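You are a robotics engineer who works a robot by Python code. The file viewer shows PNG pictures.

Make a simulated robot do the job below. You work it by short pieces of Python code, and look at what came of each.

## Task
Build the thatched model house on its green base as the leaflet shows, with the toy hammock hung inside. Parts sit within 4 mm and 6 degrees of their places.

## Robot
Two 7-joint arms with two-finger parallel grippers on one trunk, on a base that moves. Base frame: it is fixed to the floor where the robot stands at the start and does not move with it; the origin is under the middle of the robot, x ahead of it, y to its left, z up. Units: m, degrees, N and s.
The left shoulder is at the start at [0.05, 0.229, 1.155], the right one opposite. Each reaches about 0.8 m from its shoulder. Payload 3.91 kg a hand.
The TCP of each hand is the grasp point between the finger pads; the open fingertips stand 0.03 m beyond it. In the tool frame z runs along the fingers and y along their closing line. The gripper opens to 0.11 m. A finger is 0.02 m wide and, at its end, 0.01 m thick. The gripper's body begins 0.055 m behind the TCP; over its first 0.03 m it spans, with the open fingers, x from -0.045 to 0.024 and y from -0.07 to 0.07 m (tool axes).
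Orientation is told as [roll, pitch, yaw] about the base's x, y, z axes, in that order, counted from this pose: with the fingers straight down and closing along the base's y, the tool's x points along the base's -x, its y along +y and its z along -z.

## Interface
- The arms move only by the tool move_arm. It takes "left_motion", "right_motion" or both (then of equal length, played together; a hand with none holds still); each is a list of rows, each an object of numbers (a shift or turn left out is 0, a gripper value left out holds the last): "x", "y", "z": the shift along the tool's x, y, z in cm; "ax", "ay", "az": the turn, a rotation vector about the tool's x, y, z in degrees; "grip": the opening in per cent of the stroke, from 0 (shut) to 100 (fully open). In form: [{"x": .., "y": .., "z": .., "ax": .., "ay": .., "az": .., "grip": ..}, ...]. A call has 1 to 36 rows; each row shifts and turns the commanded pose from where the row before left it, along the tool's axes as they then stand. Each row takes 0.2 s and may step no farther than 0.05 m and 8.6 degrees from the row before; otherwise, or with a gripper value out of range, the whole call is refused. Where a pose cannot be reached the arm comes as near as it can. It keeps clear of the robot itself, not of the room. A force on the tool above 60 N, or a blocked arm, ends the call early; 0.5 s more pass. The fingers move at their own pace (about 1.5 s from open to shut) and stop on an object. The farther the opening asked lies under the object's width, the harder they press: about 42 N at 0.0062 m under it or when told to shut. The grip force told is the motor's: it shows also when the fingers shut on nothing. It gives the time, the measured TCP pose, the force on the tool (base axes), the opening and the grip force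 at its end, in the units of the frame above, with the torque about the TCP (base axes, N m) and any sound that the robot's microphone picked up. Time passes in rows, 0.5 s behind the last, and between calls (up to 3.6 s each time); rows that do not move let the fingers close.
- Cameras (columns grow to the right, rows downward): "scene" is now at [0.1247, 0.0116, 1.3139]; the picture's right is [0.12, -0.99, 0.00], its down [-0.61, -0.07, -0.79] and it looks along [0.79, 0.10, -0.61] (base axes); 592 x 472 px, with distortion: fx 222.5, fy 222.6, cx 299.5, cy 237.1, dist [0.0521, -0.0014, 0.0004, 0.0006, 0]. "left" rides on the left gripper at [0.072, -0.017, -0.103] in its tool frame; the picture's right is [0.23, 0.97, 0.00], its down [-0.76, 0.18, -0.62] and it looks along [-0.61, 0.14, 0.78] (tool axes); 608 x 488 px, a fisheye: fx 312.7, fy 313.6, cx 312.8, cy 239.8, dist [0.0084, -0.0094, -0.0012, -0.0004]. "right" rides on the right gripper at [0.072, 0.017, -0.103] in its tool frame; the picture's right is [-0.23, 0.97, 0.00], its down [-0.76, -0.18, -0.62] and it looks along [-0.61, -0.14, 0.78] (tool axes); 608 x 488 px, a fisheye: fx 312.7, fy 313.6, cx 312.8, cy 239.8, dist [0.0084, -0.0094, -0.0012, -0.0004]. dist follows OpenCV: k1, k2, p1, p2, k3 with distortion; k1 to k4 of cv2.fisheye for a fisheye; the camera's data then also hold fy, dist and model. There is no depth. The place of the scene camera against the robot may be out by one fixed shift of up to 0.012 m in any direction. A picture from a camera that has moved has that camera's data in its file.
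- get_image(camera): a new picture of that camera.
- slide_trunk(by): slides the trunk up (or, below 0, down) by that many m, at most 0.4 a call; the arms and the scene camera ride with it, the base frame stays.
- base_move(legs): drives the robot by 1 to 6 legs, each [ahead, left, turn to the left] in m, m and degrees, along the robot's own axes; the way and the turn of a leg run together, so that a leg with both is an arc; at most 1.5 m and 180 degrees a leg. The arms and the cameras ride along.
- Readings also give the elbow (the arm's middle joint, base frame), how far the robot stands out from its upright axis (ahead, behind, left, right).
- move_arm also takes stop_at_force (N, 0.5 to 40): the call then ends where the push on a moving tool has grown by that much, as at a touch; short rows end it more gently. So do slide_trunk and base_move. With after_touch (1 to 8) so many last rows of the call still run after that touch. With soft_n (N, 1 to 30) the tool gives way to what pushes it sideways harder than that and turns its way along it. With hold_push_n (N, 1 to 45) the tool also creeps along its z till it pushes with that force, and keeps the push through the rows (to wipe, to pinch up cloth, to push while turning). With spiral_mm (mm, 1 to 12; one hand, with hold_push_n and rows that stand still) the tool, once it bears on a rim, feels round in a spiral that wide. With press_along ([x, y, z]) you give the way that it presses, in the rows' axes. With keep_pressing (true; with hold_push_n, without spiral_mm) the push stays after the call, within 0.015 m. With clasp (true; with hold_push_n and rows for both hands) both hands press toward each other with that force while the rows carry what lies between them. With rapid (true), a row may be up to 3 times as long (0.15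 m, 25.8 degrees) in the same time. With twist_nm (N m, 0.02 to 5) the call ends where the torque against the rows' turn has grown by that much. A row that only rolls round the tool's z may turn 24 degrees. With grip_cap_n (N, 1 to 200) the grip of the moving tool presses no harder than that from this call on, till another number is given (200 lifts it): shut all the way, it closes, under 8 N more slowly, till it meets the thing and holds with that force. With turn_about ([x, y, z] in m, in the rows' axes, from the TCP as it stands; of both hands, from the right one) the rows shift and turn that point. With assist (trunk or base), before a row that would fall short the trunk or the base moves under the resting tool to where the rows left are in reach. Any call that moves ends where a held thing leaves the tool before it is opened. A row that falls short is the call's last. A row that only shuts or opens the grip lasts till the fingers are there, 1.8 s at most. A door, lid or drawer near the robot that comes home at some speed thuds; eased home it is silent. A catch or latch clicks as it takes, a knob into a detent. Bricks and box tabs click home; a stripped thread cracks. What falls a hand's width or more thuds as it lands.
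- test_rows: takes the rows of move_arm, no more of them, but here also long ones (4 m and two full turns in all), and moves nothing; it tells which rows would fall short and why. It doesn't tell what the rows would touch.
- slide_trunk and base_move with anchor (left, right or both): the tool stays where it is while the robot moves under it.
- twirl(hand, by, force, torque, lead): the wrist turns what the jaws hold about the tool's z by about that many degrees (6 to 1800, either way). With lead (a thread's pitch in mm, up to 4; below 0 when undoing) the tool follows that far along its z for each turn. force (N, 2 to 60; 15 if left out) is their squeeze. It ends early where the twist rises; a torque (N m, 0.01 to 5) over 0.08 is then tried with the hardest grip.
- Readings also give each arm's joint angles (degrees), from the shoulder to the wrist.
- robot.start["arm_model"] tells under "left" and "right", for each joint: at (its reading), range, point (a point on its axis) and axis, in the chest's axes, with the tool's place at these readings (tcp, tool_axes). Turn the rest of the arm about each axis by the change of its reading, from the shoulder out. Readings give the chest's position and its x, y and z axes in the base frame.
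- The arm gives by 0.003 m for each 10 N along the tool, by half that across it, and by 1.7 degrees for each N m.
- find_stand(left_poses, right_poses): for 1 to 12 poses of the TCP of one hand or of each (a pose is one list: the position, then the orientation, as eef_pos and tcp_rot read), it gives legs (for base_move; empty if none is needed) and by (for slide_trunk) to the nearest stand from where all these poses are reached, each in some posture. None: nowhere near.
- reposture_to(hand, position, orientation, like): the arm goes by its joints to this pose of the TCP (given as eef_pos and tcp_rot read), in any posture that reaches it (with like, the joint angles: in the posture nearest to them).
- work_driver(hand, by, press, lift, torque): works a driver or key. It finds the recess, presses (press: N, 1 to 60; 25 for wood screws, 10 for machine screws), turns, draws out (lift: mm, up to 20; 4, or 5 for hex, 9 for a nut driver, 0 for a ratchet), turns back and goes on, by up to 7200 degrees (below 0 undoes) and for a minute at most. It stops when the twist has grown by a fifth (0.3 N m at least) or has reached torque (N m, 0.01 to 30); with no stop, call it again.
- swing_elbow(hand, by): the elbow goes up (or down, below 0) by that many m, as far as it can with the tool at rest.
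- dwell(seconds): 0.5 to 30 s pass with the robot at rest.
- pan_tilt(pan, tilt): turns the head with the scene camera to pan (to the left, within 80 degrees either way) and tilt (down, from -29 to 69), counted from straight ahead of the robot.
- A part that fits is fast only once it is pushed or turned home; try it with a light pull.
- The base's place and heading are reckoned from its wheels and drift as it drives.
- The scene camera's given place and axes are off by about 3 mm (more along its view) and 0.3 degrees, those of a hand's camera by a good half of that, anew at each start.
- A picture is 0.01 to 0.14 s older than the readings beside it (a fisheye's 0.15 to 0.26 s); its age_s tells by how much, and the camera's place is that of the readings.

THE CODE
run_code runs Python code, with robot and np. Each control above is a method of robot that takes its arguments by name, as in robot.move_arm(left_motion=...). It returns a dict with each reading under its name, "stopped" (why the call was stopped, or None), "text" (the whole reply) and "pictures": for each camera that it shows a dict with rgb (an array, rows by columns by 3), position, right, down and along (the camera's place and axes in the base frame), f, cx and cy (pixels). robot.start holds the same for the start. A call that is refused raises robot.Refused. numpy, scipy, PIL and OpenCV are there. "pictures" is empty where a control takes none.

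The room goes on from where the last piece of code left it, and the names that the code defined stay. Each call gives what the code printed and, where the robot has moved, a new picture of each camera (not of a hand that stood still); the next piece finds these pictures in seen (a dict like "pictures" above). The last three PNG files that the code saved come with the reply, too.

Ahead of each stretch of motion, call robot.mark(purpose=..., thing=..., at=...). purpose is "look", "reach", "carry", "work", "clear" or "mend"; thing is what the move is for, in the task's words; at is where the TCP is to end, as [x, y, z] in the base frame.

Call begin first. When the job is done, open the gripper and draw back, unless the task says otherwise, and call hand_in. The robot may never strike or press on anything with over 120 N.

Request:
begin()

```text
The code runs in /workdir/runs/start0.
time_s: 0.0
left_eef_pos: [0.4483, 0.3022, 1.0762]
left_tcp_rot: [0.0, 0.0, -0.1]
left_force: [-0.1, 0.1, -0.6]
left_ft_torque: [-0.02, -0.01, 0.01]
left_opening: 0.1099
left_finger_force: 0.0
left_joint angles: [81.9, 55.7, -58.5, 100.7, 90.0, -115.2, 43.8]
left_elbow: [0.2365, 0.4756, 1.1386]
right_eef_pos: [0.2585, -0.3906, 1.0575]
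right_tcp_rot: [0.0, 0.0, 0.1]
right_force: [0.4, -0.2, -0.4]
right_ft_torque: [0.02, 0.01, -0.01]
right_opening: 0.1103
right_finger_force: 0.0
right_joint angles: [50.9, 108.3, -36.1, 133.0, -70.6, 93.8, -149.1]
right_elbow: [-0.0079, -0.5271, 1.2258]
trunk travel left (down, up): [-0.375, 0.128]
robot x, y, heading: [0.0033, 0.0016, -0.2]
stands out: [0.497, 0.295, 0.547, 0.596]
chest position: [0.0009, 0.0013, 1.1542]
chest axes: [[1.0, 0.0, 0.0], [0.0, 1.0, 0.0], [0.0, 0.0, 1.0]]
head pan, tilt: [6.9, 37.6]
at 0 s; pictures: scene, right, left
```

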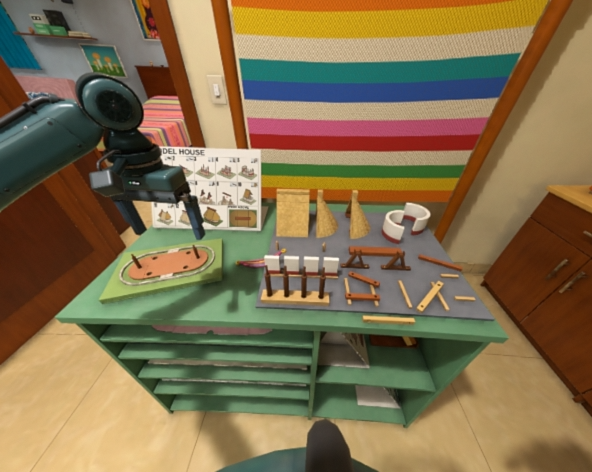

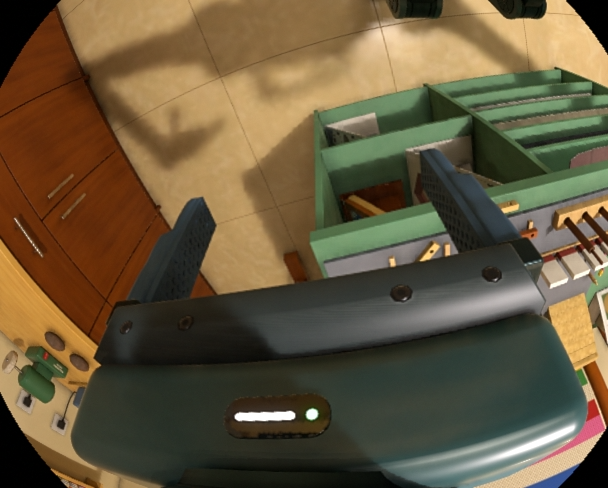

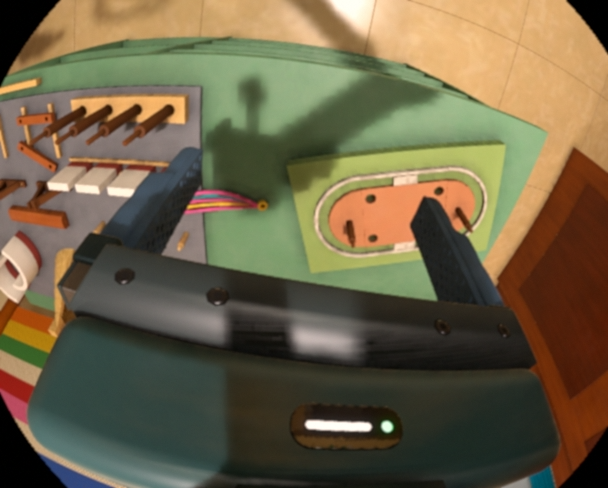

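```python
import cv2, os
from PIL import Image
print(os.getcwd(), os.listdir('.'))
print({k:(v if k not in('pictures',) else None) for k,v in robot.start.items()})
P=robot.start['pictures']
for k,v in P.items(): print(k,{a:(b if a!='rgb' else b.shape) for a,b in v.items()})
def crop(img,box,s,name):
    x0,y0,x1,y1=box
    Image.fromarray(img[y0:y1,x0:x1]).resize((int((x1-x0)*s),int((y1-y0)*s)),Image.LANCZOS).save(name)
crop(P['scene']['rgb'],(140,135,280,245),8,'a.png')
crop(P['scene']['rgb'],(230,175,500,335),5,'b.png')
crop(P['scene']['rgb'],(85,220,270,315),6,'c.png')
print([m for m in dir(robot) if not m.startswith('_')])
```

```text
/workdir/runs/start0 ['now.json', '.link', '.new', '.mark', '.shown', 'printed.txt', 'pics']
{'stopped': None, 'text': 'time_s: 0.0\nleft_eef_pos: [0.4483, 0.3022, 1.0762]\nleft_tcp_rot: [0.0, 0.0, -0.1]\nleft_force: [-0.1, 0.1, -0.6]\nleft_ft_torque: [-0.02, -0.01, 0.01]\nleft_opening: 0.1099\nleft_finger_force: 0.0\nleft_joint angles: [81.9, 55.7, -58.5, 100.7, 90.0, -115.2, 43.8]\nleft_elbow: [0.2365, 0.4756, 1.1386]\nright_eef_pos: [0.2585, -0.3906, 1.0575]\nright_tcp_rot: [0.0, 0.0, 0.1]\nright_force: [0.4, -0.2, -0.4]\nright_ft_torque: [0.02, 0.01, -0.01]\nright_opening: 0.1103\nright_finger_force: 0.0\nright_joint angles: [50.9, 108.3, -36.1, 133.0, -70.6, 93.8, -149.1]\nright_elbow: [-0.0079, -0.5271, 1.2258]\ntrunk travel left (down, up): [-0.375, 0.128]\nrobot x, y, heading: [0.0033, 0.0016, -0.2]\nstands out: [0.497, 0.295, 0.547, 0.596]\nchest position: [0.0009, 0.0013, 1.1542]\nchest axes: [[1.0, 0.0, 0.0], [0.0, 1.0, 0.0], [0.0, 0.0, 1.0]]\nhead pan, tilt: [6.9, 37.6]', 'time_s': 0.0, 'left_eef_pos': [0.4483, 0.3022, 1.0762], 'left_tcp_rot': [0.0, 0.0, -0.1], 'left_force': [-0.1, 0.1, -0.6], 'left_ft_torque': [-0.02, -0.01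, 0.01], 'left_opening': 0.1099, 'left_finger_force': 0.0, 'left_joint angles': [81.9, 55.7, -58.5, 100.7, 90.0, -115.2, 43.8], 'left_elbow': [0.2365, 0.4756, 1.1386], 'right_eef_pos': [0.2585, -0.3906, 1.0575], 'right_tcp_rot': [0.0, 0.0, 0.1], 'right_force': [0.4, -0.2, -0.4], 'right_ft_torque': [0.02, 0.01, -0.01], 'right_opening': 0.1103, 'right_finger_force': 0.0, 'right_joint angles': [50.9, 108.3, -36.1, 133.0, -70.6, 93.8, -149.1], 'right_elbow': [-0.0079, -0.5271, 1.2258], 'trunk travel left (down, up)': [-0.375, 0.128], 'robot x, y, heading': [0.0033, 0.0016, -0.2], 'stands out': [0.497, 0.295, 0.547, 0.596], 'chest position': [0.0009, 0.0013, 1.1542], 'chest axes': [[1.0, 0.0, 0.0], [0.0, 1.0, 0.0], [0.0, 0.0, 1.0]], 'head pan, tilt': [6.9, 37.6], 'pictures': None, 'arm_model': {'left': {'at': [81.91, 55.7, -58.53, 100.71, 90.01, -115.17, 43.8], 'range': [[-66.0, 170.0], [-23.0, 147.0], [-147.0, 147.0], [2.0, 144.0], [-164.0, 164.0], [-115.0, 115.0], [-172.0, 172.0]], 'point': [[0.05, 0.1646, 0.0], [0.05, 0.229, 0.0], [0.1019, 0.3058, -0.0074], [0.2384, 0.4755, -0.0162], [0.315, 0.4299, 0.0246], [0.4484, 0.3022, 0.1114], [0.4483, 0.3022, 0.0564]], 'axis': [[0.0, -1.0, 0.0], [0.1407, 0.0, 0.9901], [-0.5579, -0.8261, 0.0793], [0.3071, -0.2942, -0.9051], [-0.6539, 0.6258, -0.4252], [-0.6915, -0.7224, 0.0004], [0.0003, 0.0002, 1.0]], 'slides': [False, False, False, False, False, False, False], 'tcp': [0.4483, 0.3022, -0.0786], 'tool_axes': [[-1.0, -0.0008, 0.0003], [-0.0008, 1.0, -0.0002], [-0.0003, -0.0002, -1.0]]}, 'right': {'at': [50.88, 108.3, -36.11, 132.96, -70.6, 93.75, -149.15], 'range': [[-66.0, 170.0], [-23.0, 147.0], [-147.0, 147.0], [2.0, 144.0], [-164.0, 164.0], [-115.0, 115.0], [-172.0, 172.0]], 'point': [[0.05, -0.1646, 0.0], [0.05, -0.229, 0.0], [0.0274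, -0.3173, 0.0184], [-0.0066, -0.527, 0.0669], [0.0849, -0.4943, 0.0798], [0.2597, -0.3899, 0.0931], [0.2597, -0.39, 0.0381]], 'axis': [[0.0, -1.0, 0.0], [-0.6309, 0.0, -0.7758], [-0.2436, -0.9495, 0.1981], [-0.2233, 0.2536, 0.9412], [0.8567, 0.5117, 0.0654], [-0.5128, 0.8585, -0.0001], [0.0, -0.0001, -1.0]], 'slides': [False, False, False, False, False, False, False], 'tcp': [0.2597, -0.39, -0.0969], 'tool_axes': [[-1.0, 0.0, 0.0], [0.0, 1.0, -0.0001], [0.0, -0.0001, -1.0]]}}}
scene {'position': array([0.1247, 0.0116, 1.3139]), 'right': array([ 0.1209, -0.9927,  0.    ]), 'down': array([-0.6056, -0.0737, -0.7924]), 'along': array([ 0.7865,  0.0958, -0.6101]), 'f': 222.5, 'cx': 299.5, 'cy': 237.1, 'fy': 222.6, 'dist': array([ 0.0521, -0.0014,  0.0004,  0.0006,  0.    ]), 'model': 'radial', 'age_s': 0.106, 'rgb': (472, 592, 3)}
right {'position': array([ 0.187 , -0.373 ,  1.1604]), 'right': array([ 0.2266,  0.9739, -0.    ]), 'down': array([ 0.7615, -0.1772,  0.6234]), 'along': array([ 0.6072, -0.1413, -0.7818]), 'f': 312.7, 'cx': 312.8, 'cy': 239.8, 'fy': 313.6, 'dist': array([ 0.0084, -0.0094, -0.0012, -0.0004]), 'model': 'fisheye', 'age_s': 0.216, 'rgb': (488, 608, 3)}
left {'position': array([0.3764, 0.2854, 1.1797]), 'right': array([-2.271e-01,  9.739e-01, -5.000e-04]), 'down': array([0.7615, 0.1779, 0.6232]), 'along': array([ 0.6071,  0.1412, -0.782 ]), 'f': 312.7, 'cx': 312.8, 'cy': 239.8, 'fy': 313.6, 'dist': array([ 0.0084, -0.0094, -0.0012, -0.0004]), 'model': 'fisheye', 'age_s': 0.224, 'rgb': (488, 608, 3)}
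['Refused', 'start']
at 0 s; pictures: a.png, b.png, c.png
```

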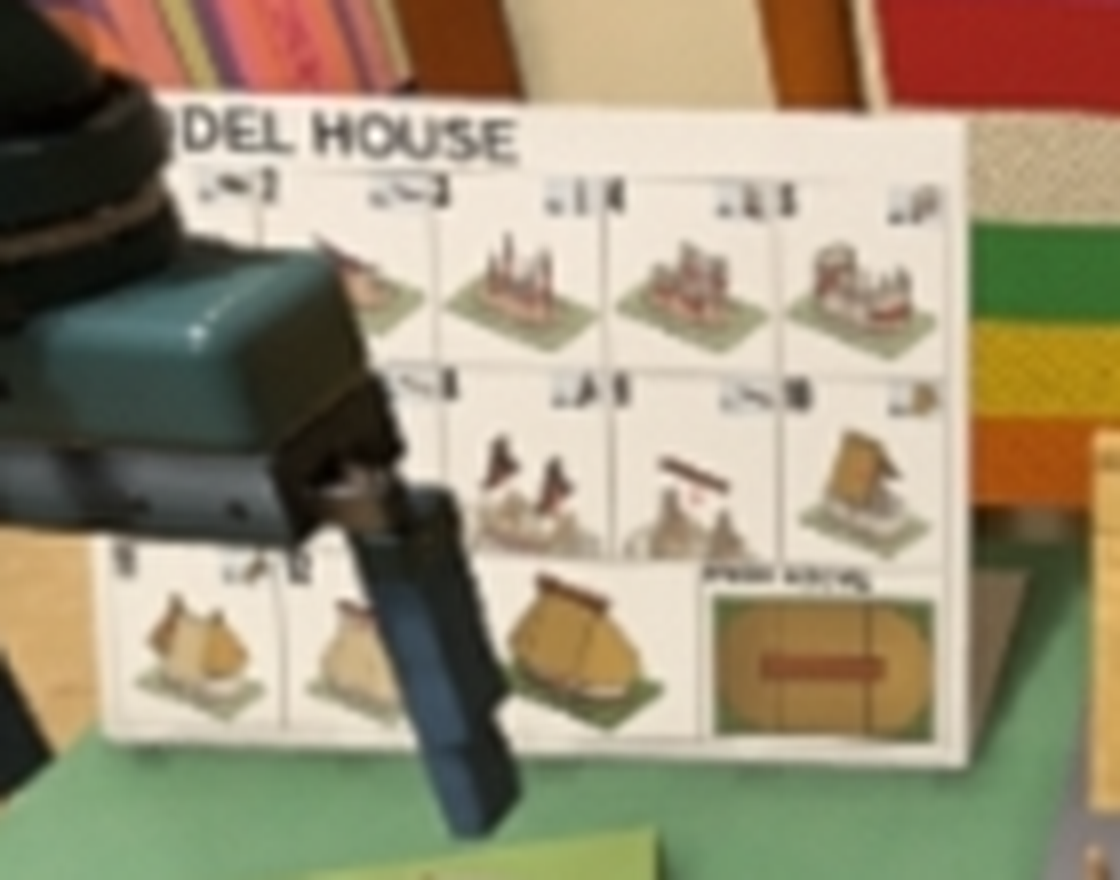

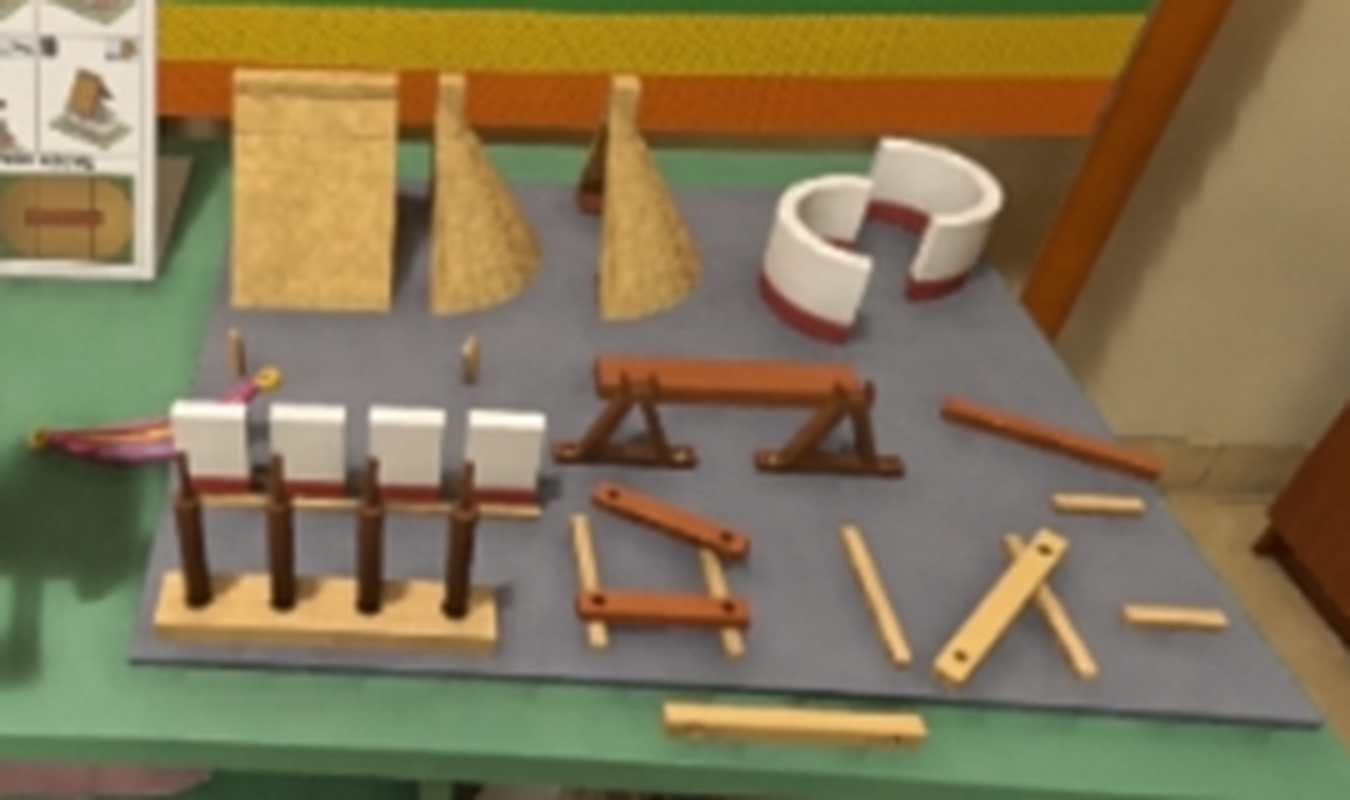

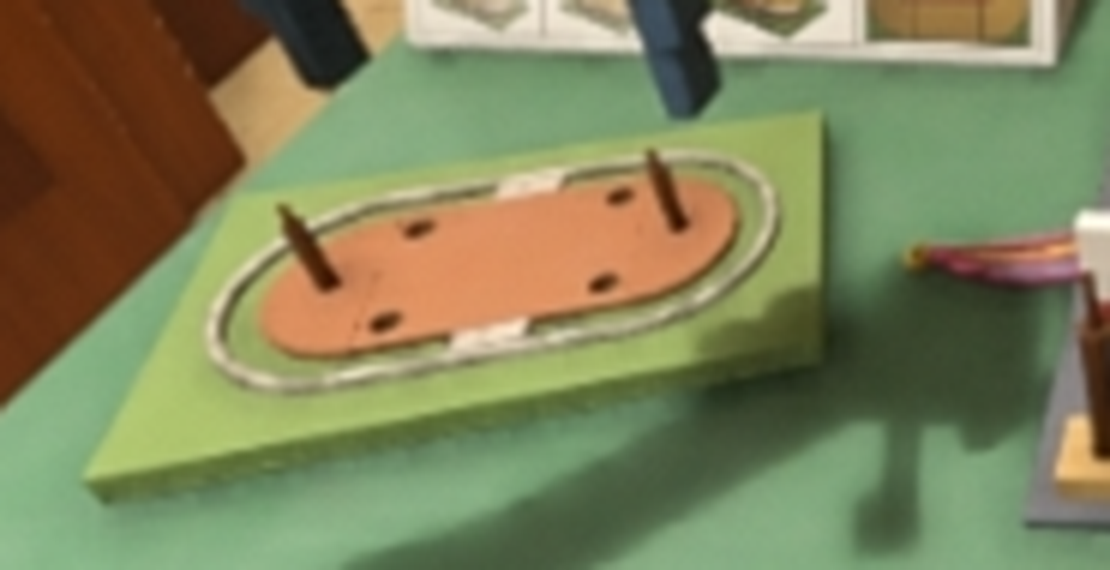

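```python
lib = r'''
import numpy as np, cv2, pickle, os
from PIL import Image, ImageDraw
from scipy.spatial.transform import Rotation as Rot, Slerp
from scipy.optimize import least_squares
np.set_printoptions(precision=4, suppress=True, linewidth=150)
A=lambda *a: np.array(a if len(a)>1 else a[0],float)
R0=np.diag([-1.,1,-1])
def rpy2R(r): return Rot.from_euler('xyz',r,degrees=True).as_matrix()@R0
def R2rpy(R): return Rot.from_matrix(R@R0.T).as_euler('xyz',degrees=True)
def camR(c):
    M=np.array([c['right'],c['down'],c['along']],float)
    u,s,vt=np.linalg.svd(M); return u@vt
def proj(c,X):
    X=np.asarray(X,float); sh=X.shape[:-1]; X=X.reshape(-1,3)
    q=(X-c['position'])@camR(c).T; d=c['dist']
    if c['model']=='fisheye':
        r=np.hypot(q[:,0],q[:,1]); th=np.arctan2(r,q[:,2]); t2=th*th
        td=th*(1+d[0]*t2+d[1]*t2**2+d[2]*t2**3+d[3]*t2**4)
        s=td/np.maximum(r,1e-12); x=q[:,0]*s; y=q[:,1]*s
    else:
        z=np.maximum(q[:,2],1e-3); a=q[:,0]/z; b=q[:,1]/z; r2=a*a+b*b
        k=1+d[0]*r2+d[1]*r2**2+d[4]*r2**3
        x=a*k+2*d[2]*a*b+d[3]*(r2+2*a*a); y=b*k+d[2]*(r2+2*b*b)+2*d[3]*a*b
    return np.stack([c['f']*x+c['cx'],c['fy']*y+c['cy']],-1).reshape(*sh,2)
def ray(c,uv):
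    uv=np.asarray(uv,float); sh=uv.shape[:-1]; uv=uv.reshape(-1,2); d=c['dist']
    x=(uv[:,0]-c['cx'])/c['f']; y=(uv[:,1]-c['cy'])/c['fy']
    if c['model']=='fisheye':
        td=np.hypot(x,y); th=td.copy()
        for i in range(20):
            t2=th*th; th=td/(1+d[0]*t2+d[1]*t2**2+d[2]*t2**3+d[3]*t2**4)
        s=np.sin(th)/np.maximum(td,1e-12); q=np.stack([x*s,y*s,np.cos(th)],-1)
    else:
        a=x.copy(); b=y.copy()
        for i in range(40):
            r2=a*a+b*b; k=1+d[0]*r2+d[1]*r2**2+d[4]*r2**3
            a=(x-2*d[2]*a*b-d[3]*(r2+2*a*a))/k; b=(y-d[2]*(r2+2*b*b)-2*d[3]*a*b)/k
        q=np.stack([a,b,np.ones_like(a)],-1); q/=np.linalg.norm(q,axis=1,keepdims=True)
    return (q@camR(c)).reshape(*sh,3)
def onz(c,uv,z):
    r=ray(c,uv); t=(z-c['position'][2])/r[...,2]; return c['position']+r*t[...,None]
def onplane(c,uv,p,n):
    r=ray(c,uv); t=((A(p)-c['position'])@A(n))/(r@A(n)); return c['position']+r*np.asarray(t)[...,None]
def tri(obs):
    M=np.zeros((3,3)); b=np.zeros(3)
    for c,uv in obs:
        r=ray(c,uv); Q=np.eye(3)-np.outer(r,r); M+=Q; b+=Q@c['position']
    X=np.linalg.solve(M,b)
    return X,[round(float(np.linalg.norm(proj(c,X)-uv)),2) for c,uv in obs]
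def zoom(c,box,s,name,pts=None,lines=None,grid=10,gain=1,gamma=1):
    img=c['rgb'] if isinstance(c,dict) else c
    x0,y0,x1,y1=[int(v) for v in box]
    im=Image.fromarray(img).crop((x0,y0,x1,y1)).resize((int((x1-x0)*s),int((y1-y0)*s)),Image.BICUBIC)
    if gain!=1 or gamma!=1:
        im=Image.fromarray(np.clip(255*gain*(np.array(im)/255.)**gamma,0,255).astype(np.uint8))
    D=ImageDraw.Draw(im); T=lambda p:((p[0]-x0+.5)*s,(p[1]-y0+.5)*s)
    if grid:
        for x in range((x0//grid+1)*grid,x1,grid):
            X=T((x,0))[0]; D.line([X,0,X,6],fill='yellow'); D.text((X-8,7),str(x),fill='yellow')
        for y in range((y0//grid+1)*grid,y1,grid):
            Y=T((0,y))[1]; D.line([0,Y,6,Y],fill='yellow'); D.text((8,Y-5),str(y),fill='yellow')
    if lines is not None:
        for L in lines:
            L=np.asarray(L,float); L=proj(c,L) if L.shape[-1]==3 else L
            D.line([T(p) for p in L],fill=(0,255,255),width=1)
    if pts is not None:
        for p in pts:
            p=np.asarray(p,float); p=proj(c,p) if len(p)==3 else p
            X,Y=T(p); D.line([X-4,Y,X+4,Y],fill=(255,0,255)); D.line([X,Y-4,X,Y+4],fill=(255,0,255))
    if name: im.save(name)
    return im
def unz(box,s,p):
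    return np.asarray(p,float)/s+A(box[0],box[1])-.5
def rect(c,o,ex,ey,w,h,res,gamma=1):
    # picture of a plane: origin o (top left), ex right, ey down
    u,v=np.meshgrid((np.arange(int(w/res))+.5)*res,(np.arange(int(h/res))+.5)*res)
    X=A(o)+u[...,None]*A(ex)+v[...,None]*A(ey); p=proj(c,X).astype(np.float32)
    im=cv2.remap(c['rgb'],p[...,0],p[...,1],cv2.INTER_CUBIC)
    if gamma!=1: im=np.clip(255*(im/255.)**gamma,0,255).astype(np.uint8)
    return im
def top(c,z,xr,yr,res,name=None,grid=0.02,pts=None,lines=None,gamma=1):
    # from above: up = +x, right = -y
    im=Image.fromarray(rect(c,(xr[1],yr[1],z),(0,-1,0),(-1,0,0),yr[1]-yr[0],xr[1]-xr[0],res,gamma))
    D=ImageDraw.Draw(im); T=lambda p:((yr[1]-p[1])/res,(xr[1]-p[0])/res)
    if grid:
        for y in np.arange(np.ceil(yr[0]/grid)*grid,yr[1],grid):
            X=T((0,y))[0]; D.line([X,0,X,6],fill='yellow'); D.text((X-12,7),'%.0f'%(y*1000),fill='yellow')
        for x in np.arange(np.ceil(xr[0]/grid)*grid,xr[1],grid):
            Y=T((x,0))[1]; D.line([0,Y,6,Y],fill='yellow'); D.text((8,Y-5),'%.0f'%(x*1000),fill='yellow')
    if lines is not None:
        for L in lines: D.line([T(p) for p in L],fill=(0,255,255))
    if pts is not None:
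        for p in pts:
            X,Y=T(p); D.line([X-4,Y,X+4,Y],fill=(255,0,255)); D.line([X,Y-4,X,Y+4],fill=(255,0,255))
    if name: im.save(name)
    return im
def view(c,target,fov,name=None,size=1000,up=(0,0,1),h=None,gamma=1):
    # virtual pinhole looking at target
    a=A(target)-c['position']; a/=np.linalg.norm(a); r=np.cross(a,A(up)); r/=np.linalg.norm(r); d=np.cross(a,r)
    h=h or size; f=size/2/np.tan(np.radians(fov/2))
    v=dict(position=c['position'],right=r,down=d,along=a,f=f,fy=f,cx=size/2-.5,cy=h/2-.5,dist=np.zeros(5),model='radial')
    u,w=np.meshgrid(np.arange(size),np.arange(h))
    X=c['position']+a+((u-v['cx'])/f)[...,None]*r+((w-v['cy'])/f)[...,None]*d
    p=proj(c,X).astype(np.float32); im=cv2.remap(c['rgb'],p[...,0],p[...,1],cv2.INTER_CUBIC)
    if gamma!=1: im=np.clip(255*(im/255.)**gamma,0,255).astype(np.uint8)
    v['rgb']=im
    if name: Image.fromarray(im).save(name)
    return v
def side(ims,name,vert=False):
    ims=[Image.fromarray(i) if isinstance(i,np.ndarray) else i for i in ims]
    if vert:
        o=Image.new('RGB',(max(i.width for i in ims),sum(i.height for i in ims))); y=0
        for i in ims: o.paste(i,(0,y)); y+=i.height
    else:
        o=Image.new('RGB',(sum(i.width for i in ims),max(i.height for i in ims))); x=0
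        for i in ims: o.paste(i,(x,0)); x+=i.width
    o.save(name)
'''
open('lib.py','w').write(lib); exec(lib)
S0=P['scene']; L0=P['left']; Rr0=P['right']
zoom(L0,(180,120,520,290),4,'a.png',grid=20)
zoom(L0,(0,60,220,320),4,'b.png',grid=20)
zoom(S0,(85,220,270,315),6,'c.png')
```

```text
at 0 s; pictures: a.png, b.png, c.png
```

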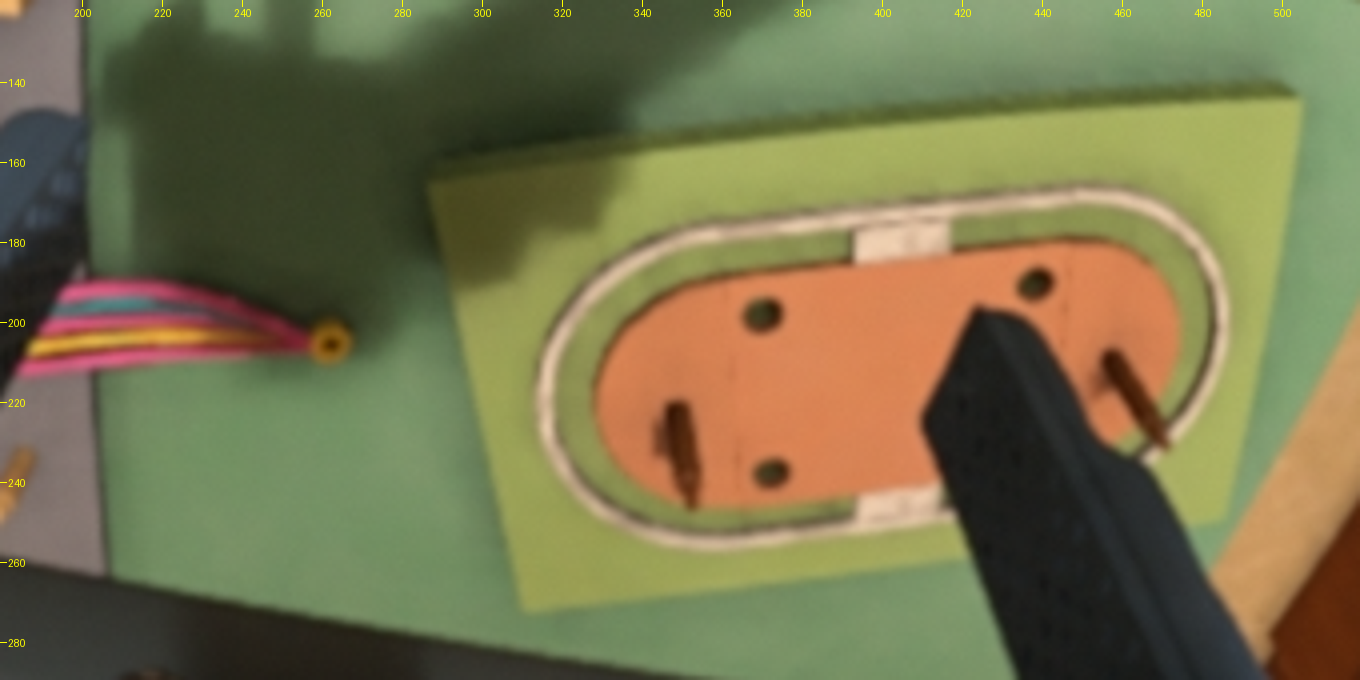

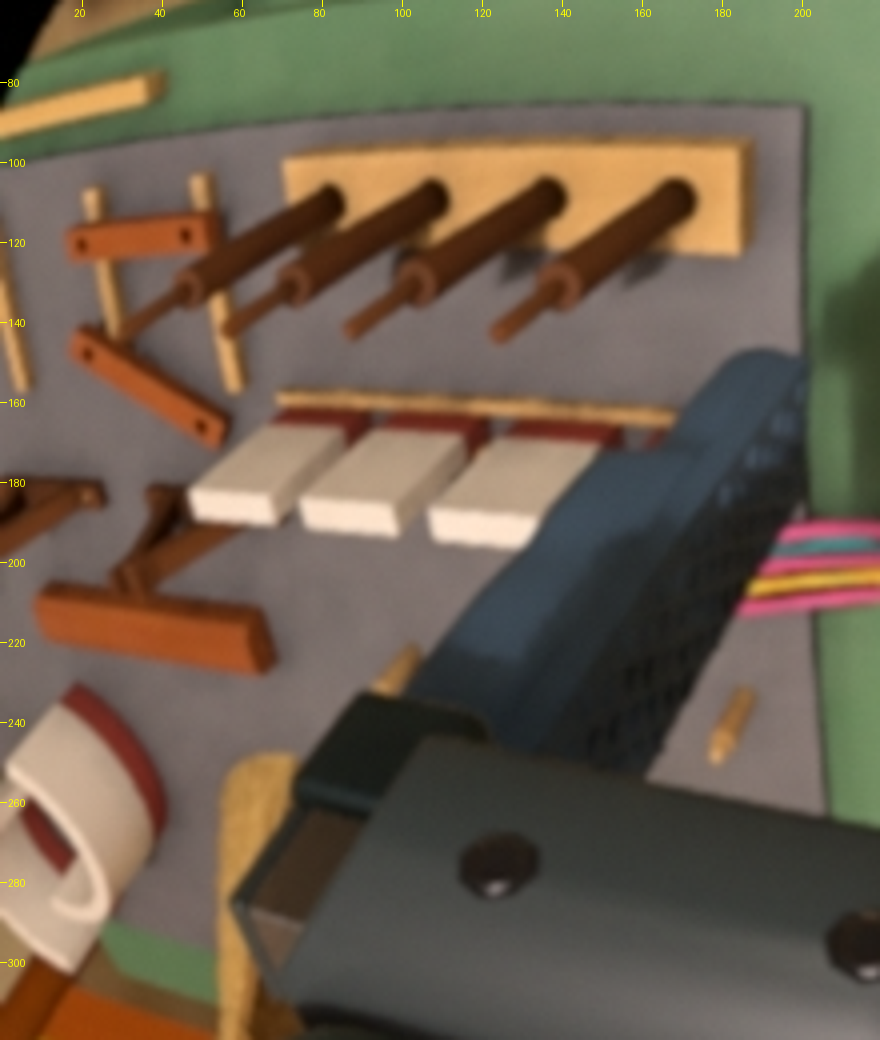

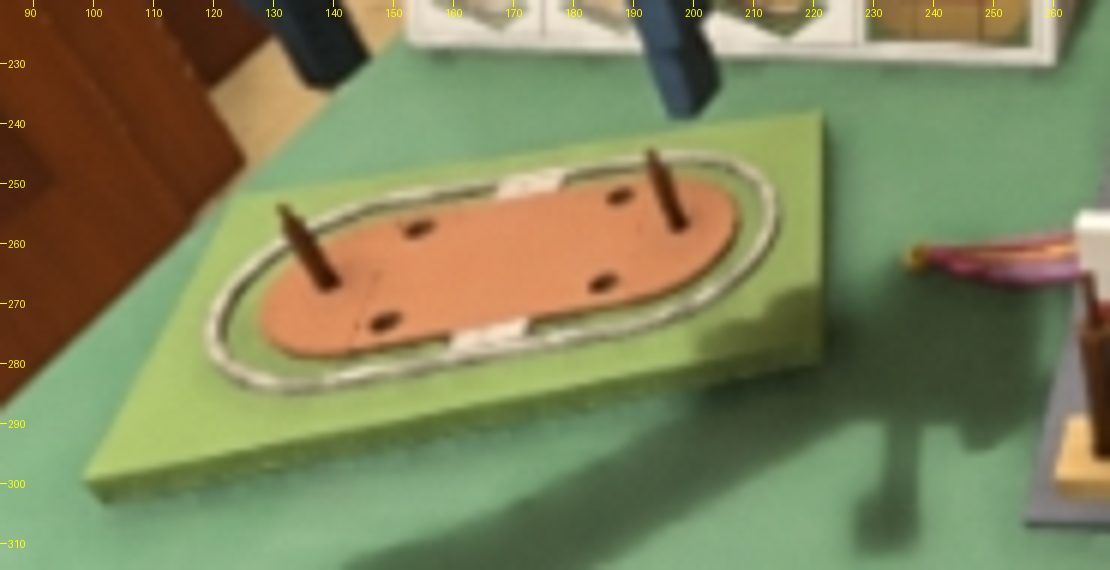

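```python
bl=(180,120); bs=(85,220)
prs={'h_near_r':((763,314),(601,283)),'h_far_r':((771,472),(620,196)),'h_near_l':((1035,283),(385,321)),
'c_near_r':((428,182),(823,340)),'c_far_r':((525,611),(823,110)),'c_near_l':((1302,100),(84,480)),'c_far_l':((1227,518),(232,195)),
'peg_r_top':((693,505),(651,152)),'peg_l_top':((1166,443),(283,208)),'ring':((330,343),(916,257))}
for k,(a,b) in prs.items(): print(k,tri([(L0,unz(bl,4,a)),(S0,unz(bs,6,b))]))
bl=(0,60);bs=(230,175)
prs={'mat_nl':((806,104),(130,659)),'post1top':((498,335),(181,455)),'post2':((350,331),(277,455)),'post3':((228,331),(373,458)),'post4':((122,340),(468,463)),'pin':((716,757),(233,330)),'rack':((752,143),(154,622)),'hole':((186,235),(598,600)),'hole2':((81,244),(729,607))}
for k,(a,b) in prs.items(): print(k,tri([(L0,unz(bl,4,a)),(S0,unz(bs,5,b))]))
```

```text
h_near_r (array([0.5556, 0.4038, 0.8397]), [1.59, 0.78])
h_far_r (array([0.6146, 0.4264, 0.8419]), [0.9, 0.44])
h_near_l (array([0.5218, 0.4903, 0.8381]), [1.73, 1.03])
c_near_r (array([0.5435, 0.2911, 0.8246]), [0.55, 0.25])
c_far_r (array([0.7121, 0.3603, 0.8294]), [0.06, 0.03])
c_near_l (array([0.4336, 0.566 , 0.8247]), [1.65, 1.31])
c_far_l (array([0.5946, 0.6221, 0.8398]), [1.46, 1.04])
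peg_r_top (array([0.5995, 0.3879, 0.8881]), [0.9, 0.39])
peg_l_top (array([0.5413, 0.532 , 0.8877]), [1.32, 0.82])
ring (array([0.6121, 0.2697, 0.818 ]), [1.28, 0.57])
mat_nl (array([0.4647, 0.1694, 0.8101]), [0.46, 0.22])
post1top (array([0.4933, 0.1371, 0.9367]), [1.65, 0.64])
post2 (array([0.4971, 0.0917, 0.9372]), [0.64, 0.26])
post3 (array([0.5013, 0.0464, 0.9361]), [0.21, 0.09])
post4 (array([0.5055, 0.001 , 0.9357]), [1.33, 0.61])
pin (array([0.6885, 0.1583, 0.8553]), [0.07, 0.03])
rack (array([0.4753, 0.1583, 0.8272]), [0.56, 0.26])
hole (array([ 0.5172, -0.0738,  0.8305]), [0.65, 0.36])
hole2 (array([ 0.522 , -0.1418,  0.8299]), [0.58, 0.34])
at 0 s; pictures: none, as the robot has not moved
```

```python
a=onz(S0,unz((140,135),8,(103,742)),0.81); b=onz(S0,unz((140,135),8,(968,768)),0.81); print(a,b,np.linalg.norm(a-b))
e=(b-a)/np.linalg.norm(b-a); t=onplane(S0,unz((140,135),8,(968,117)),b,e); print(t)
top(S0,0.812,(0.38,0.95),(-0.55,0.75),0.001,'a.png',grid=0.05)
for p in [(55,318),(505,337),(440,210)]: print(onz(S0,p,0.81))
```

```text
[0.7678 0.6614 0.81  ] [0.7976 0.245  0.81  ] 0.4173867132027755
[0.9488 0.2559 1.0676]
[0.384  0.6409 0.81  ]
[ 0.4616 -0.4179  0.81  ]
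[ 1.0373 -0.486   0.81  ]
at 0 s; pictures: a.png
```

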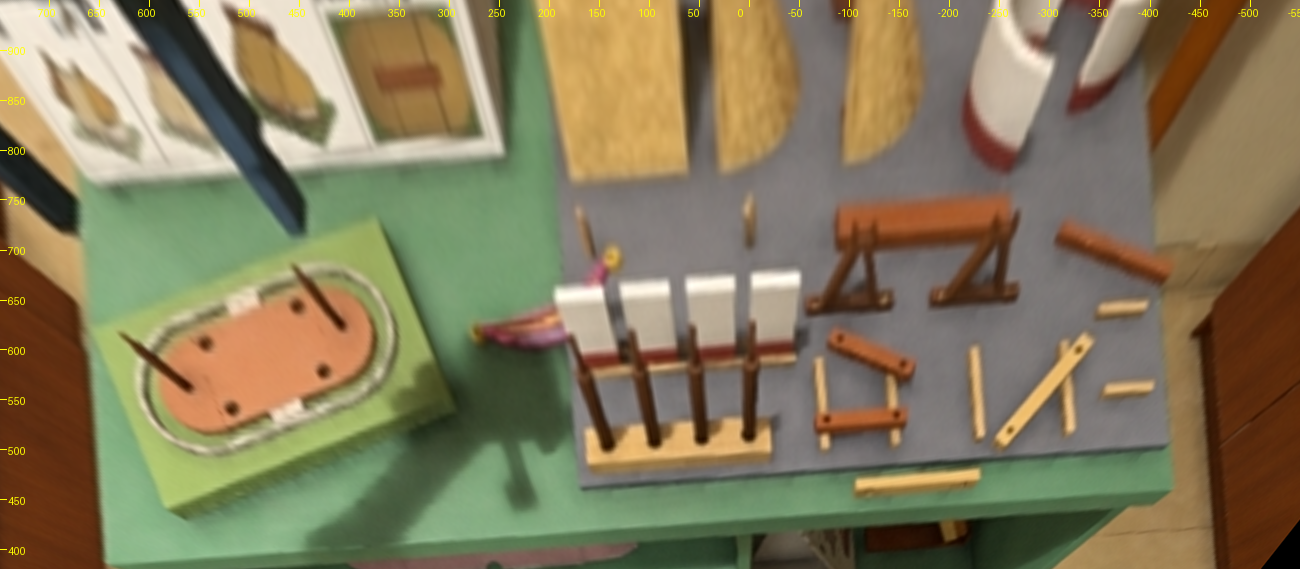

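```python
lib2 = r'''
G=globals()
G.setdefault('ST',dict(robot.start)); G.setdefault('LOG',[])
def upd(r):
    for k,v in r.items():
        if k not in('pictures','text'): ST[k]=v
    return r
def pose(h): return A(ST[h+'_eef_pos']), rpy2R(ST[h+'_tcp_rot'])
def show(r,h=None):
    hs=[h] if h else ['left','right']
    for h in hs:
        if h+'_eef_pos' in r: print(h,'pos',r[h+'_eef_pos'],'rot',r[h+'_tcp_rot'],'F',r.get(h+'_force'),'T',r.get(h+'_ft_torque'),'open',r.get(h+'_opening'),'gf',r.get(h+'_finger_force'),'q',r.get(h+'_joint angles'))
    known=('time_s','left_','right_','trunk travel','robot x','stands out','chest ','head pan')
    ex=[l for l in r['text'].split('\n') if l.strip() and not l.startswith(known)]
    print(' t',r.get('time_s'),'stopped:',r.get('stopped'),ex)
def asR(o):
    o=np.asarray(o,float); return rpy2R(o) if o.shape==(3,) else o
def path(p0,R0_,wps,step=0.035,ang=7.0,blend=0.04,n=None,ease=True):
    """wps: list of (pos, orient or None, grip or None). returns list of (pos,R,grip)"""
    Ps=[A(p0)]; Rs=[R0_]; Gs=[None]
    for w in wps:
        Ps.append(A(w[0])); Rs.append(asR(w[1]) if len(w)>1 and w[1] is not None else Rs[-1]); Gs.append(w[2] if len(w)>2 else None)
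    m=len(Ps)-1; u=np.linspace(0,m,200*m+1)
    sl=Slerp(np.arange(m+1),Rot.from_matrix(np.array(Rs))); Pa=np.array(Ps)
    pos=np.stack([np.interp(u,np.arange(m+1),Pa[:,i]) for i in range(3)],1)
    for i in range(1,m):
        la=np.linalg.norm(Pa[i]-Pa[i-1]); lb=np.linalg.norm(Pa[i+1]-Pa[i])
        if la<1e-4 or lb<1e-4 or blend<=0: continue
        fa=min(blend/la,0.45); fb=min(blend/lb,0.45)
        a=Pa[i]+(Pa[i-1]-Pa[i])*fa; b=Pa[i]+(Pa[i+1]-Pa[i])*fb
        k=(u>=i-fa)&(u<=i+fb); t=np.interp(u[k],[i-fa,i,i+fb],[0,.5,1])[:,None]
        pos[k]=(1-t)**2*a+2*t*(1-t)*Pa[i]+t*t*b
    rr=sl(u); dp=np.linalg.norm(np.diff(pos,axis=0),axis=1); da=np.degrees((rr[:-1].inv()*rr[1:]).magnitude())
    s=np.r_[0,np.cumsum(np.maximum(np.maximum(dp/step,da/ang),1e-9))]
    def prof(n):
        w=np.ones(n)
        if ease and n>=3: w[0]=.55; w[-1]=.4
        if ease and n>=6: w[-2]=.75
        return w
    if n is None:
        n=1
        while prof(n).sum()<s[-1]-1e-6: n+=1
    w=prof(n); ss=np.cumsum(w)/w.sum()*s[-1]; us=np.clip(np.interp(ss,s,u),0,m); out=[]
    for x in us:
        seg=min(int(np.ceil(x-1e-9)),m); g=None
        for j in range(1,max(seg,1)+1):
            if Gs[j] is not None: g=Gs[j]
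        out.append((A([np.interp(x,u,pos[:,i]) for i in range(3)]),sl(x).as_matrix(),g))
    return out
def torows(p,R,pts):
    rows=[]
    for q,Q,g in pts:
        d=R.T@(q-p)*100; a=Rot.from_matrix(R.T@Q).as_rotvec(degrees=True)
        r=dict(x=float(d[0]),y=float(d[1]),z=float(d[2]),ax=float(a[0]),ay=float(a[1]),az=float(a[2]))
        if g is not None: r['grip']=float(g)
        rows.append(r); p,R=q,Q
    return rows
def plan(h,wps,start=None,**k):
    p,R=start or pose(h); return torows(p,R,path(p,R,wps,**k))
def test(h,wps,**k):
    r=robot.test_rows(**{h+'_motion':plan(h,wps,**k)}); print(r['text']); return r
def run(h,rows,**kw):
    r=upd(robot.move_arm(**{h+'_motion':rows},**kw)); show(r,h); return r
def go(h,wps,hold=0,kw={},**k):
    rows=plan(h,wps,**k)+[{}]*hold
    while len(rows)>36:
        r=run(h,rows[:36],**kw); rows=rows[36:]
        if r['stopped']: return r
    return run(h,rows,**kw)
def pic(cam,tag=None):
    r=upd(robot.get_image(camera=cam)); c=dict(r['pictures'][cam]); c['cam']=cam
    c['st']={k:v for k,v in ST.items() if k!='arm_model'}; c['tag']=tag; LOG.append(c); return c
def picn(cam,n=4,tag=None):
    cs=[pic(cam) for i in range(n)]; del LOG[-n:]
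    c=cs[-1]; c['rgb']=np.round(np.mean([x['rgb'].astype(float) for x in cs],0)).astype(np.uint8); c['tag']=tag; LOG.append(c); return c
def mark(purpose,thing,at): robot.mark(purpose=purpose,thing=thing,at=[round(float(x),4) for x in at])
AM=robot.start['arm_model']
def fk(h,q,chest=(0,0,0),heading=0,allp=False):
    m=AM[h]; R=np.eye(3); t=np.zeros(3); pts=[]; axs=[]
    for i in range(7):
        p=A(m['point'][i]); a=A(m['axis'][i]); a/=np.linalg.norm(a)
        pts.append(R@p+t); axs.append(R@a)
        Q=Rot.from_rotvec(a*np.radians(q[i]-m['at'][i])).as_matrix(); t=t+R@(p-Q@p); R=R@Q
    H=Rot.from_euler('z',heading,degrees=True).as_matrix()
    P=H@(R@A(m['tcp'])+t)+A(chest); Ro=H@R@A(m['tool_axes']).T
    if allp: return P,Ro,np.array(pts)@H.T+A(chest),np.array(axs)@H.T
    return P,Ro
def ik(h,p,R,chest,heading=0,q0=None,marg=3):
    R=asR(R); rg=A(AM[h]['range']); lo=rg[:,0]+marg; hi=rg[:,1]-marg
    q0=np.clip(A(ST[h+'_joint angles'] if q0 is None else q0),lo+.01,hi-.01); q=q0.copy()
    for it in range(80):
        P,Ro,pts,axs=fk(h,q,chest,heading,True)
        e=np.r_[A(p)-P,0.2*Rot.from_matrix(R@Ro.T).as_rotvec()]
        if np.linalg.norm(e)<2e-4: break
        J=np.vstack([np.cross(axs,P-pts).T,0.2*axs.T]); free=np.ones(7,bool)
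        for k in range(4):
            Jf=J*free; dq=np.degrees(Jf.T@np.linalg.solve(Jf@Jf.T+1e-4*np.eye(6),e))
            bad=((q<=lo+1e-6)&(dq<0))|((q>=hi-1e-6)&(dq>0))
            if not bad.any(): break
            free&=~bad
        dq*=min(1,12/max(np.abs(dq).max(),1e-9)); q=np.clip(q+dq,lo,hi)
    return q,float(np.linalg.norm(e))
'''
open('lib2.py','w').write(lib2); exec(lib2)
print(onz(S0,(172,412),0),onz(S0,(425,423),0),onz(S0,(325,447),0.3),onz(S0,(325,447),0.2))
r=test('left',[((0.72,0.45,1.05),(0,-42,5))]); print(r.keys())
print(ik('left',(0.72,0.45,1.05),(0,-42,5),ST['chest position']))
```

```text
[0.4129 0.6496 0.    ] [ 0.5156 -0.5141  0.    ] [ 0.3177 -0.0491  0.3   ] [ 0.3368 -0.0551  0.2   ]
every row is in reach
dict_keys(['stopped', 'text', 'every row is in reach', 'pictures'])
(array([ 81.9856,  39.4765, -57.6561,  42.9345,  62.4617, -61.4564,   4.1523]), 5.958851777003988e-06)
at 0 s; pictures: scene
```

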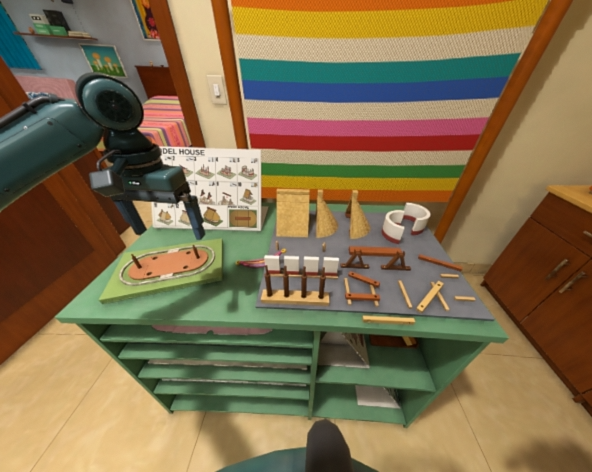

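```python
CT={}
for h,c in (('left',L0),('right',Rr0)):
    p,R=A(robot.start[h+'_eef_pos']),rpy2R(robot.start[h+'_tcp_rot'])
    CT[h]=(R.T@(c['position']-p),camR(c)@R); print(h,CT[h])
def simcam(h,p,o):
    R=asR(o); c=dict(L0 if h=='left' else Rr0); c['position']=A(p)+R@CT[h][0]; M=CT[h][1]@R.T
    c['right'],c['down'],c['along']=M; return c
la=A(0.7678,0.6614,0.81); lb=A(0.7976,0.245,0.81); lup=A(0.9488,0.2559,1.0676)-lb; lrt=lb-la
def leaf(u,v): return la+lrt*u+lup*v
ims=[]
for p,o in [((0.72,0.45,1.05),(0,-42,5)),((0.75,0.45,1.09),(0,-50,0)),((0.76,0.44,1.12),(0,-48,-8)),((0.76,0.46,1.10),(10,-55,-8))]:
    c=simcam('left',p,o); print(c['position'],ik('left',p,o,ST['chest position']))
    Ls=[[leaf(u,v) for u in np.linspace(0,1,20)] for v in (0,.3,.6,.9,1)]+[[leaf(u,v) for v in np.linspace(0,1,20)] for u in np.linspace(0,1,6)]
    ims.append(zoom(c,(0,0,608,350),1,None,lines=Ls,grid=0))
side(ims[:2],'a.png');side(ims[2:],'b.png')
```

```text
left (array([ 0.0719, -0.0169, -0.1035]), array([[ 0.2288,  0.9735,  0.0005],
       [-0.7612,  0.1792, -0.6233],
       [-0.6068,  0.1422,  0.782 ]]))
right (array([ 0.0715,  0.0177, -0.1029]), array([[-0.2283,  0.9736,  0.    ],
       [-0.7612, -0.1785, -0.6234],
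       [-0.607 , -0.1424,  0.7819]]))
[0.5993 0.4224 1.0788] (array([ 81.9856,  39.4765, -57.6561,  42.9345,  62.4617, -61.4564,   4.1523]), 5.958851777003988e-06)
[0.6245 0.4331 1.1015] (array([ 86.3411,  34.3252, -53.9749,  31.1801,  66.2575, -54.6319,  -9.6448]), 2.3060925732494875e-05)
[0.6339 0.4406 1.1358] (array([ 93.9805,  28.2831, -55.11  ,  16.5488,  74.5403, -58.1605, -26.0897]), 0.009343546229423218)
[0.6341 0.4427 1.0979] (array([ 85.546 ,  35.0054, -54.6203,  32.7375,  63.0823, -48.3068, -10.8731]), 7.350359814416806e-05)
at 0 s; pictures: a.png, b.png
```

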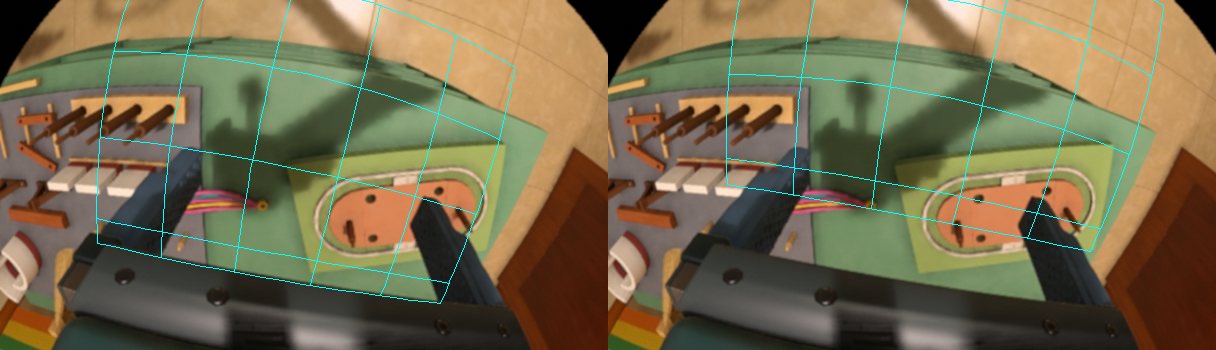

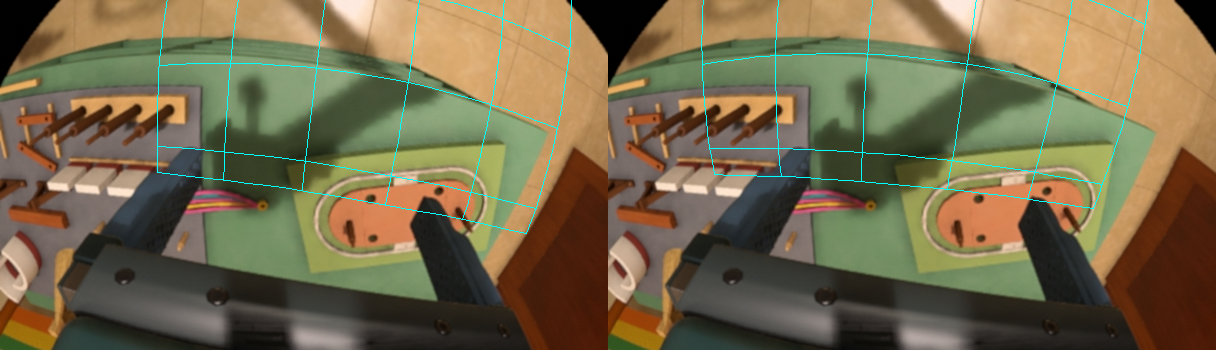

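```python
mark('look','leaflet',(0.75,0.45,1.09))
go('left',[((0.66,0.42,1.06),(0,-30,0))])
L1=picn('left',4,'leaf_low')
go('left',[((0.75,0.45,1.09),(0,-50,0))])
L2=picn('left',6,'leaf')
ex=lrt/np.linalg.norm(lrt); ey=-lup/np.linalg.norm(lup)
Image.fromarray(rect(L2,leaf(-.03,1.03),ex,ey,0.45,0.25,0.0003)).save('a.png')
Image.fromarray(rect(L1,leaf(-.03,.6),ex,ey,0.45,0.2,0.0003)).save('b.png')
```

```text
left pos [0.6599, 0.4208, 1.0601] rot [0.1, -30.1, 0.3] F [-0.3, -0.8, -0.2] T [0.02, 0.01, -0.02] open 0.1099 gf 0.1 q [85.0, 46.8, -64.4, 58.0, 70.6, -76.8, 8.5]
 t 2.2 stopped: None ["left joints allow a turn about the tool's z of: [180.0, -170.0]"]
left pos [0.7499, 0.4495, 1.0894] rot [-0.1, -49.8, -0.1] F [0.2, -0.3, 0.3] T [0.02, -0.01, 0.02] open 0.1099 gf 0.0 q [87.6, 34.2, -57.9, 29.5, 70.1, -53.6, -10.6]
 t 3.8 stopped: None ["left joints allow a turn about the tool's z of: [160.0, -180.0]"]
at 4 s; pictures: scene, left, a.png, b.png
```

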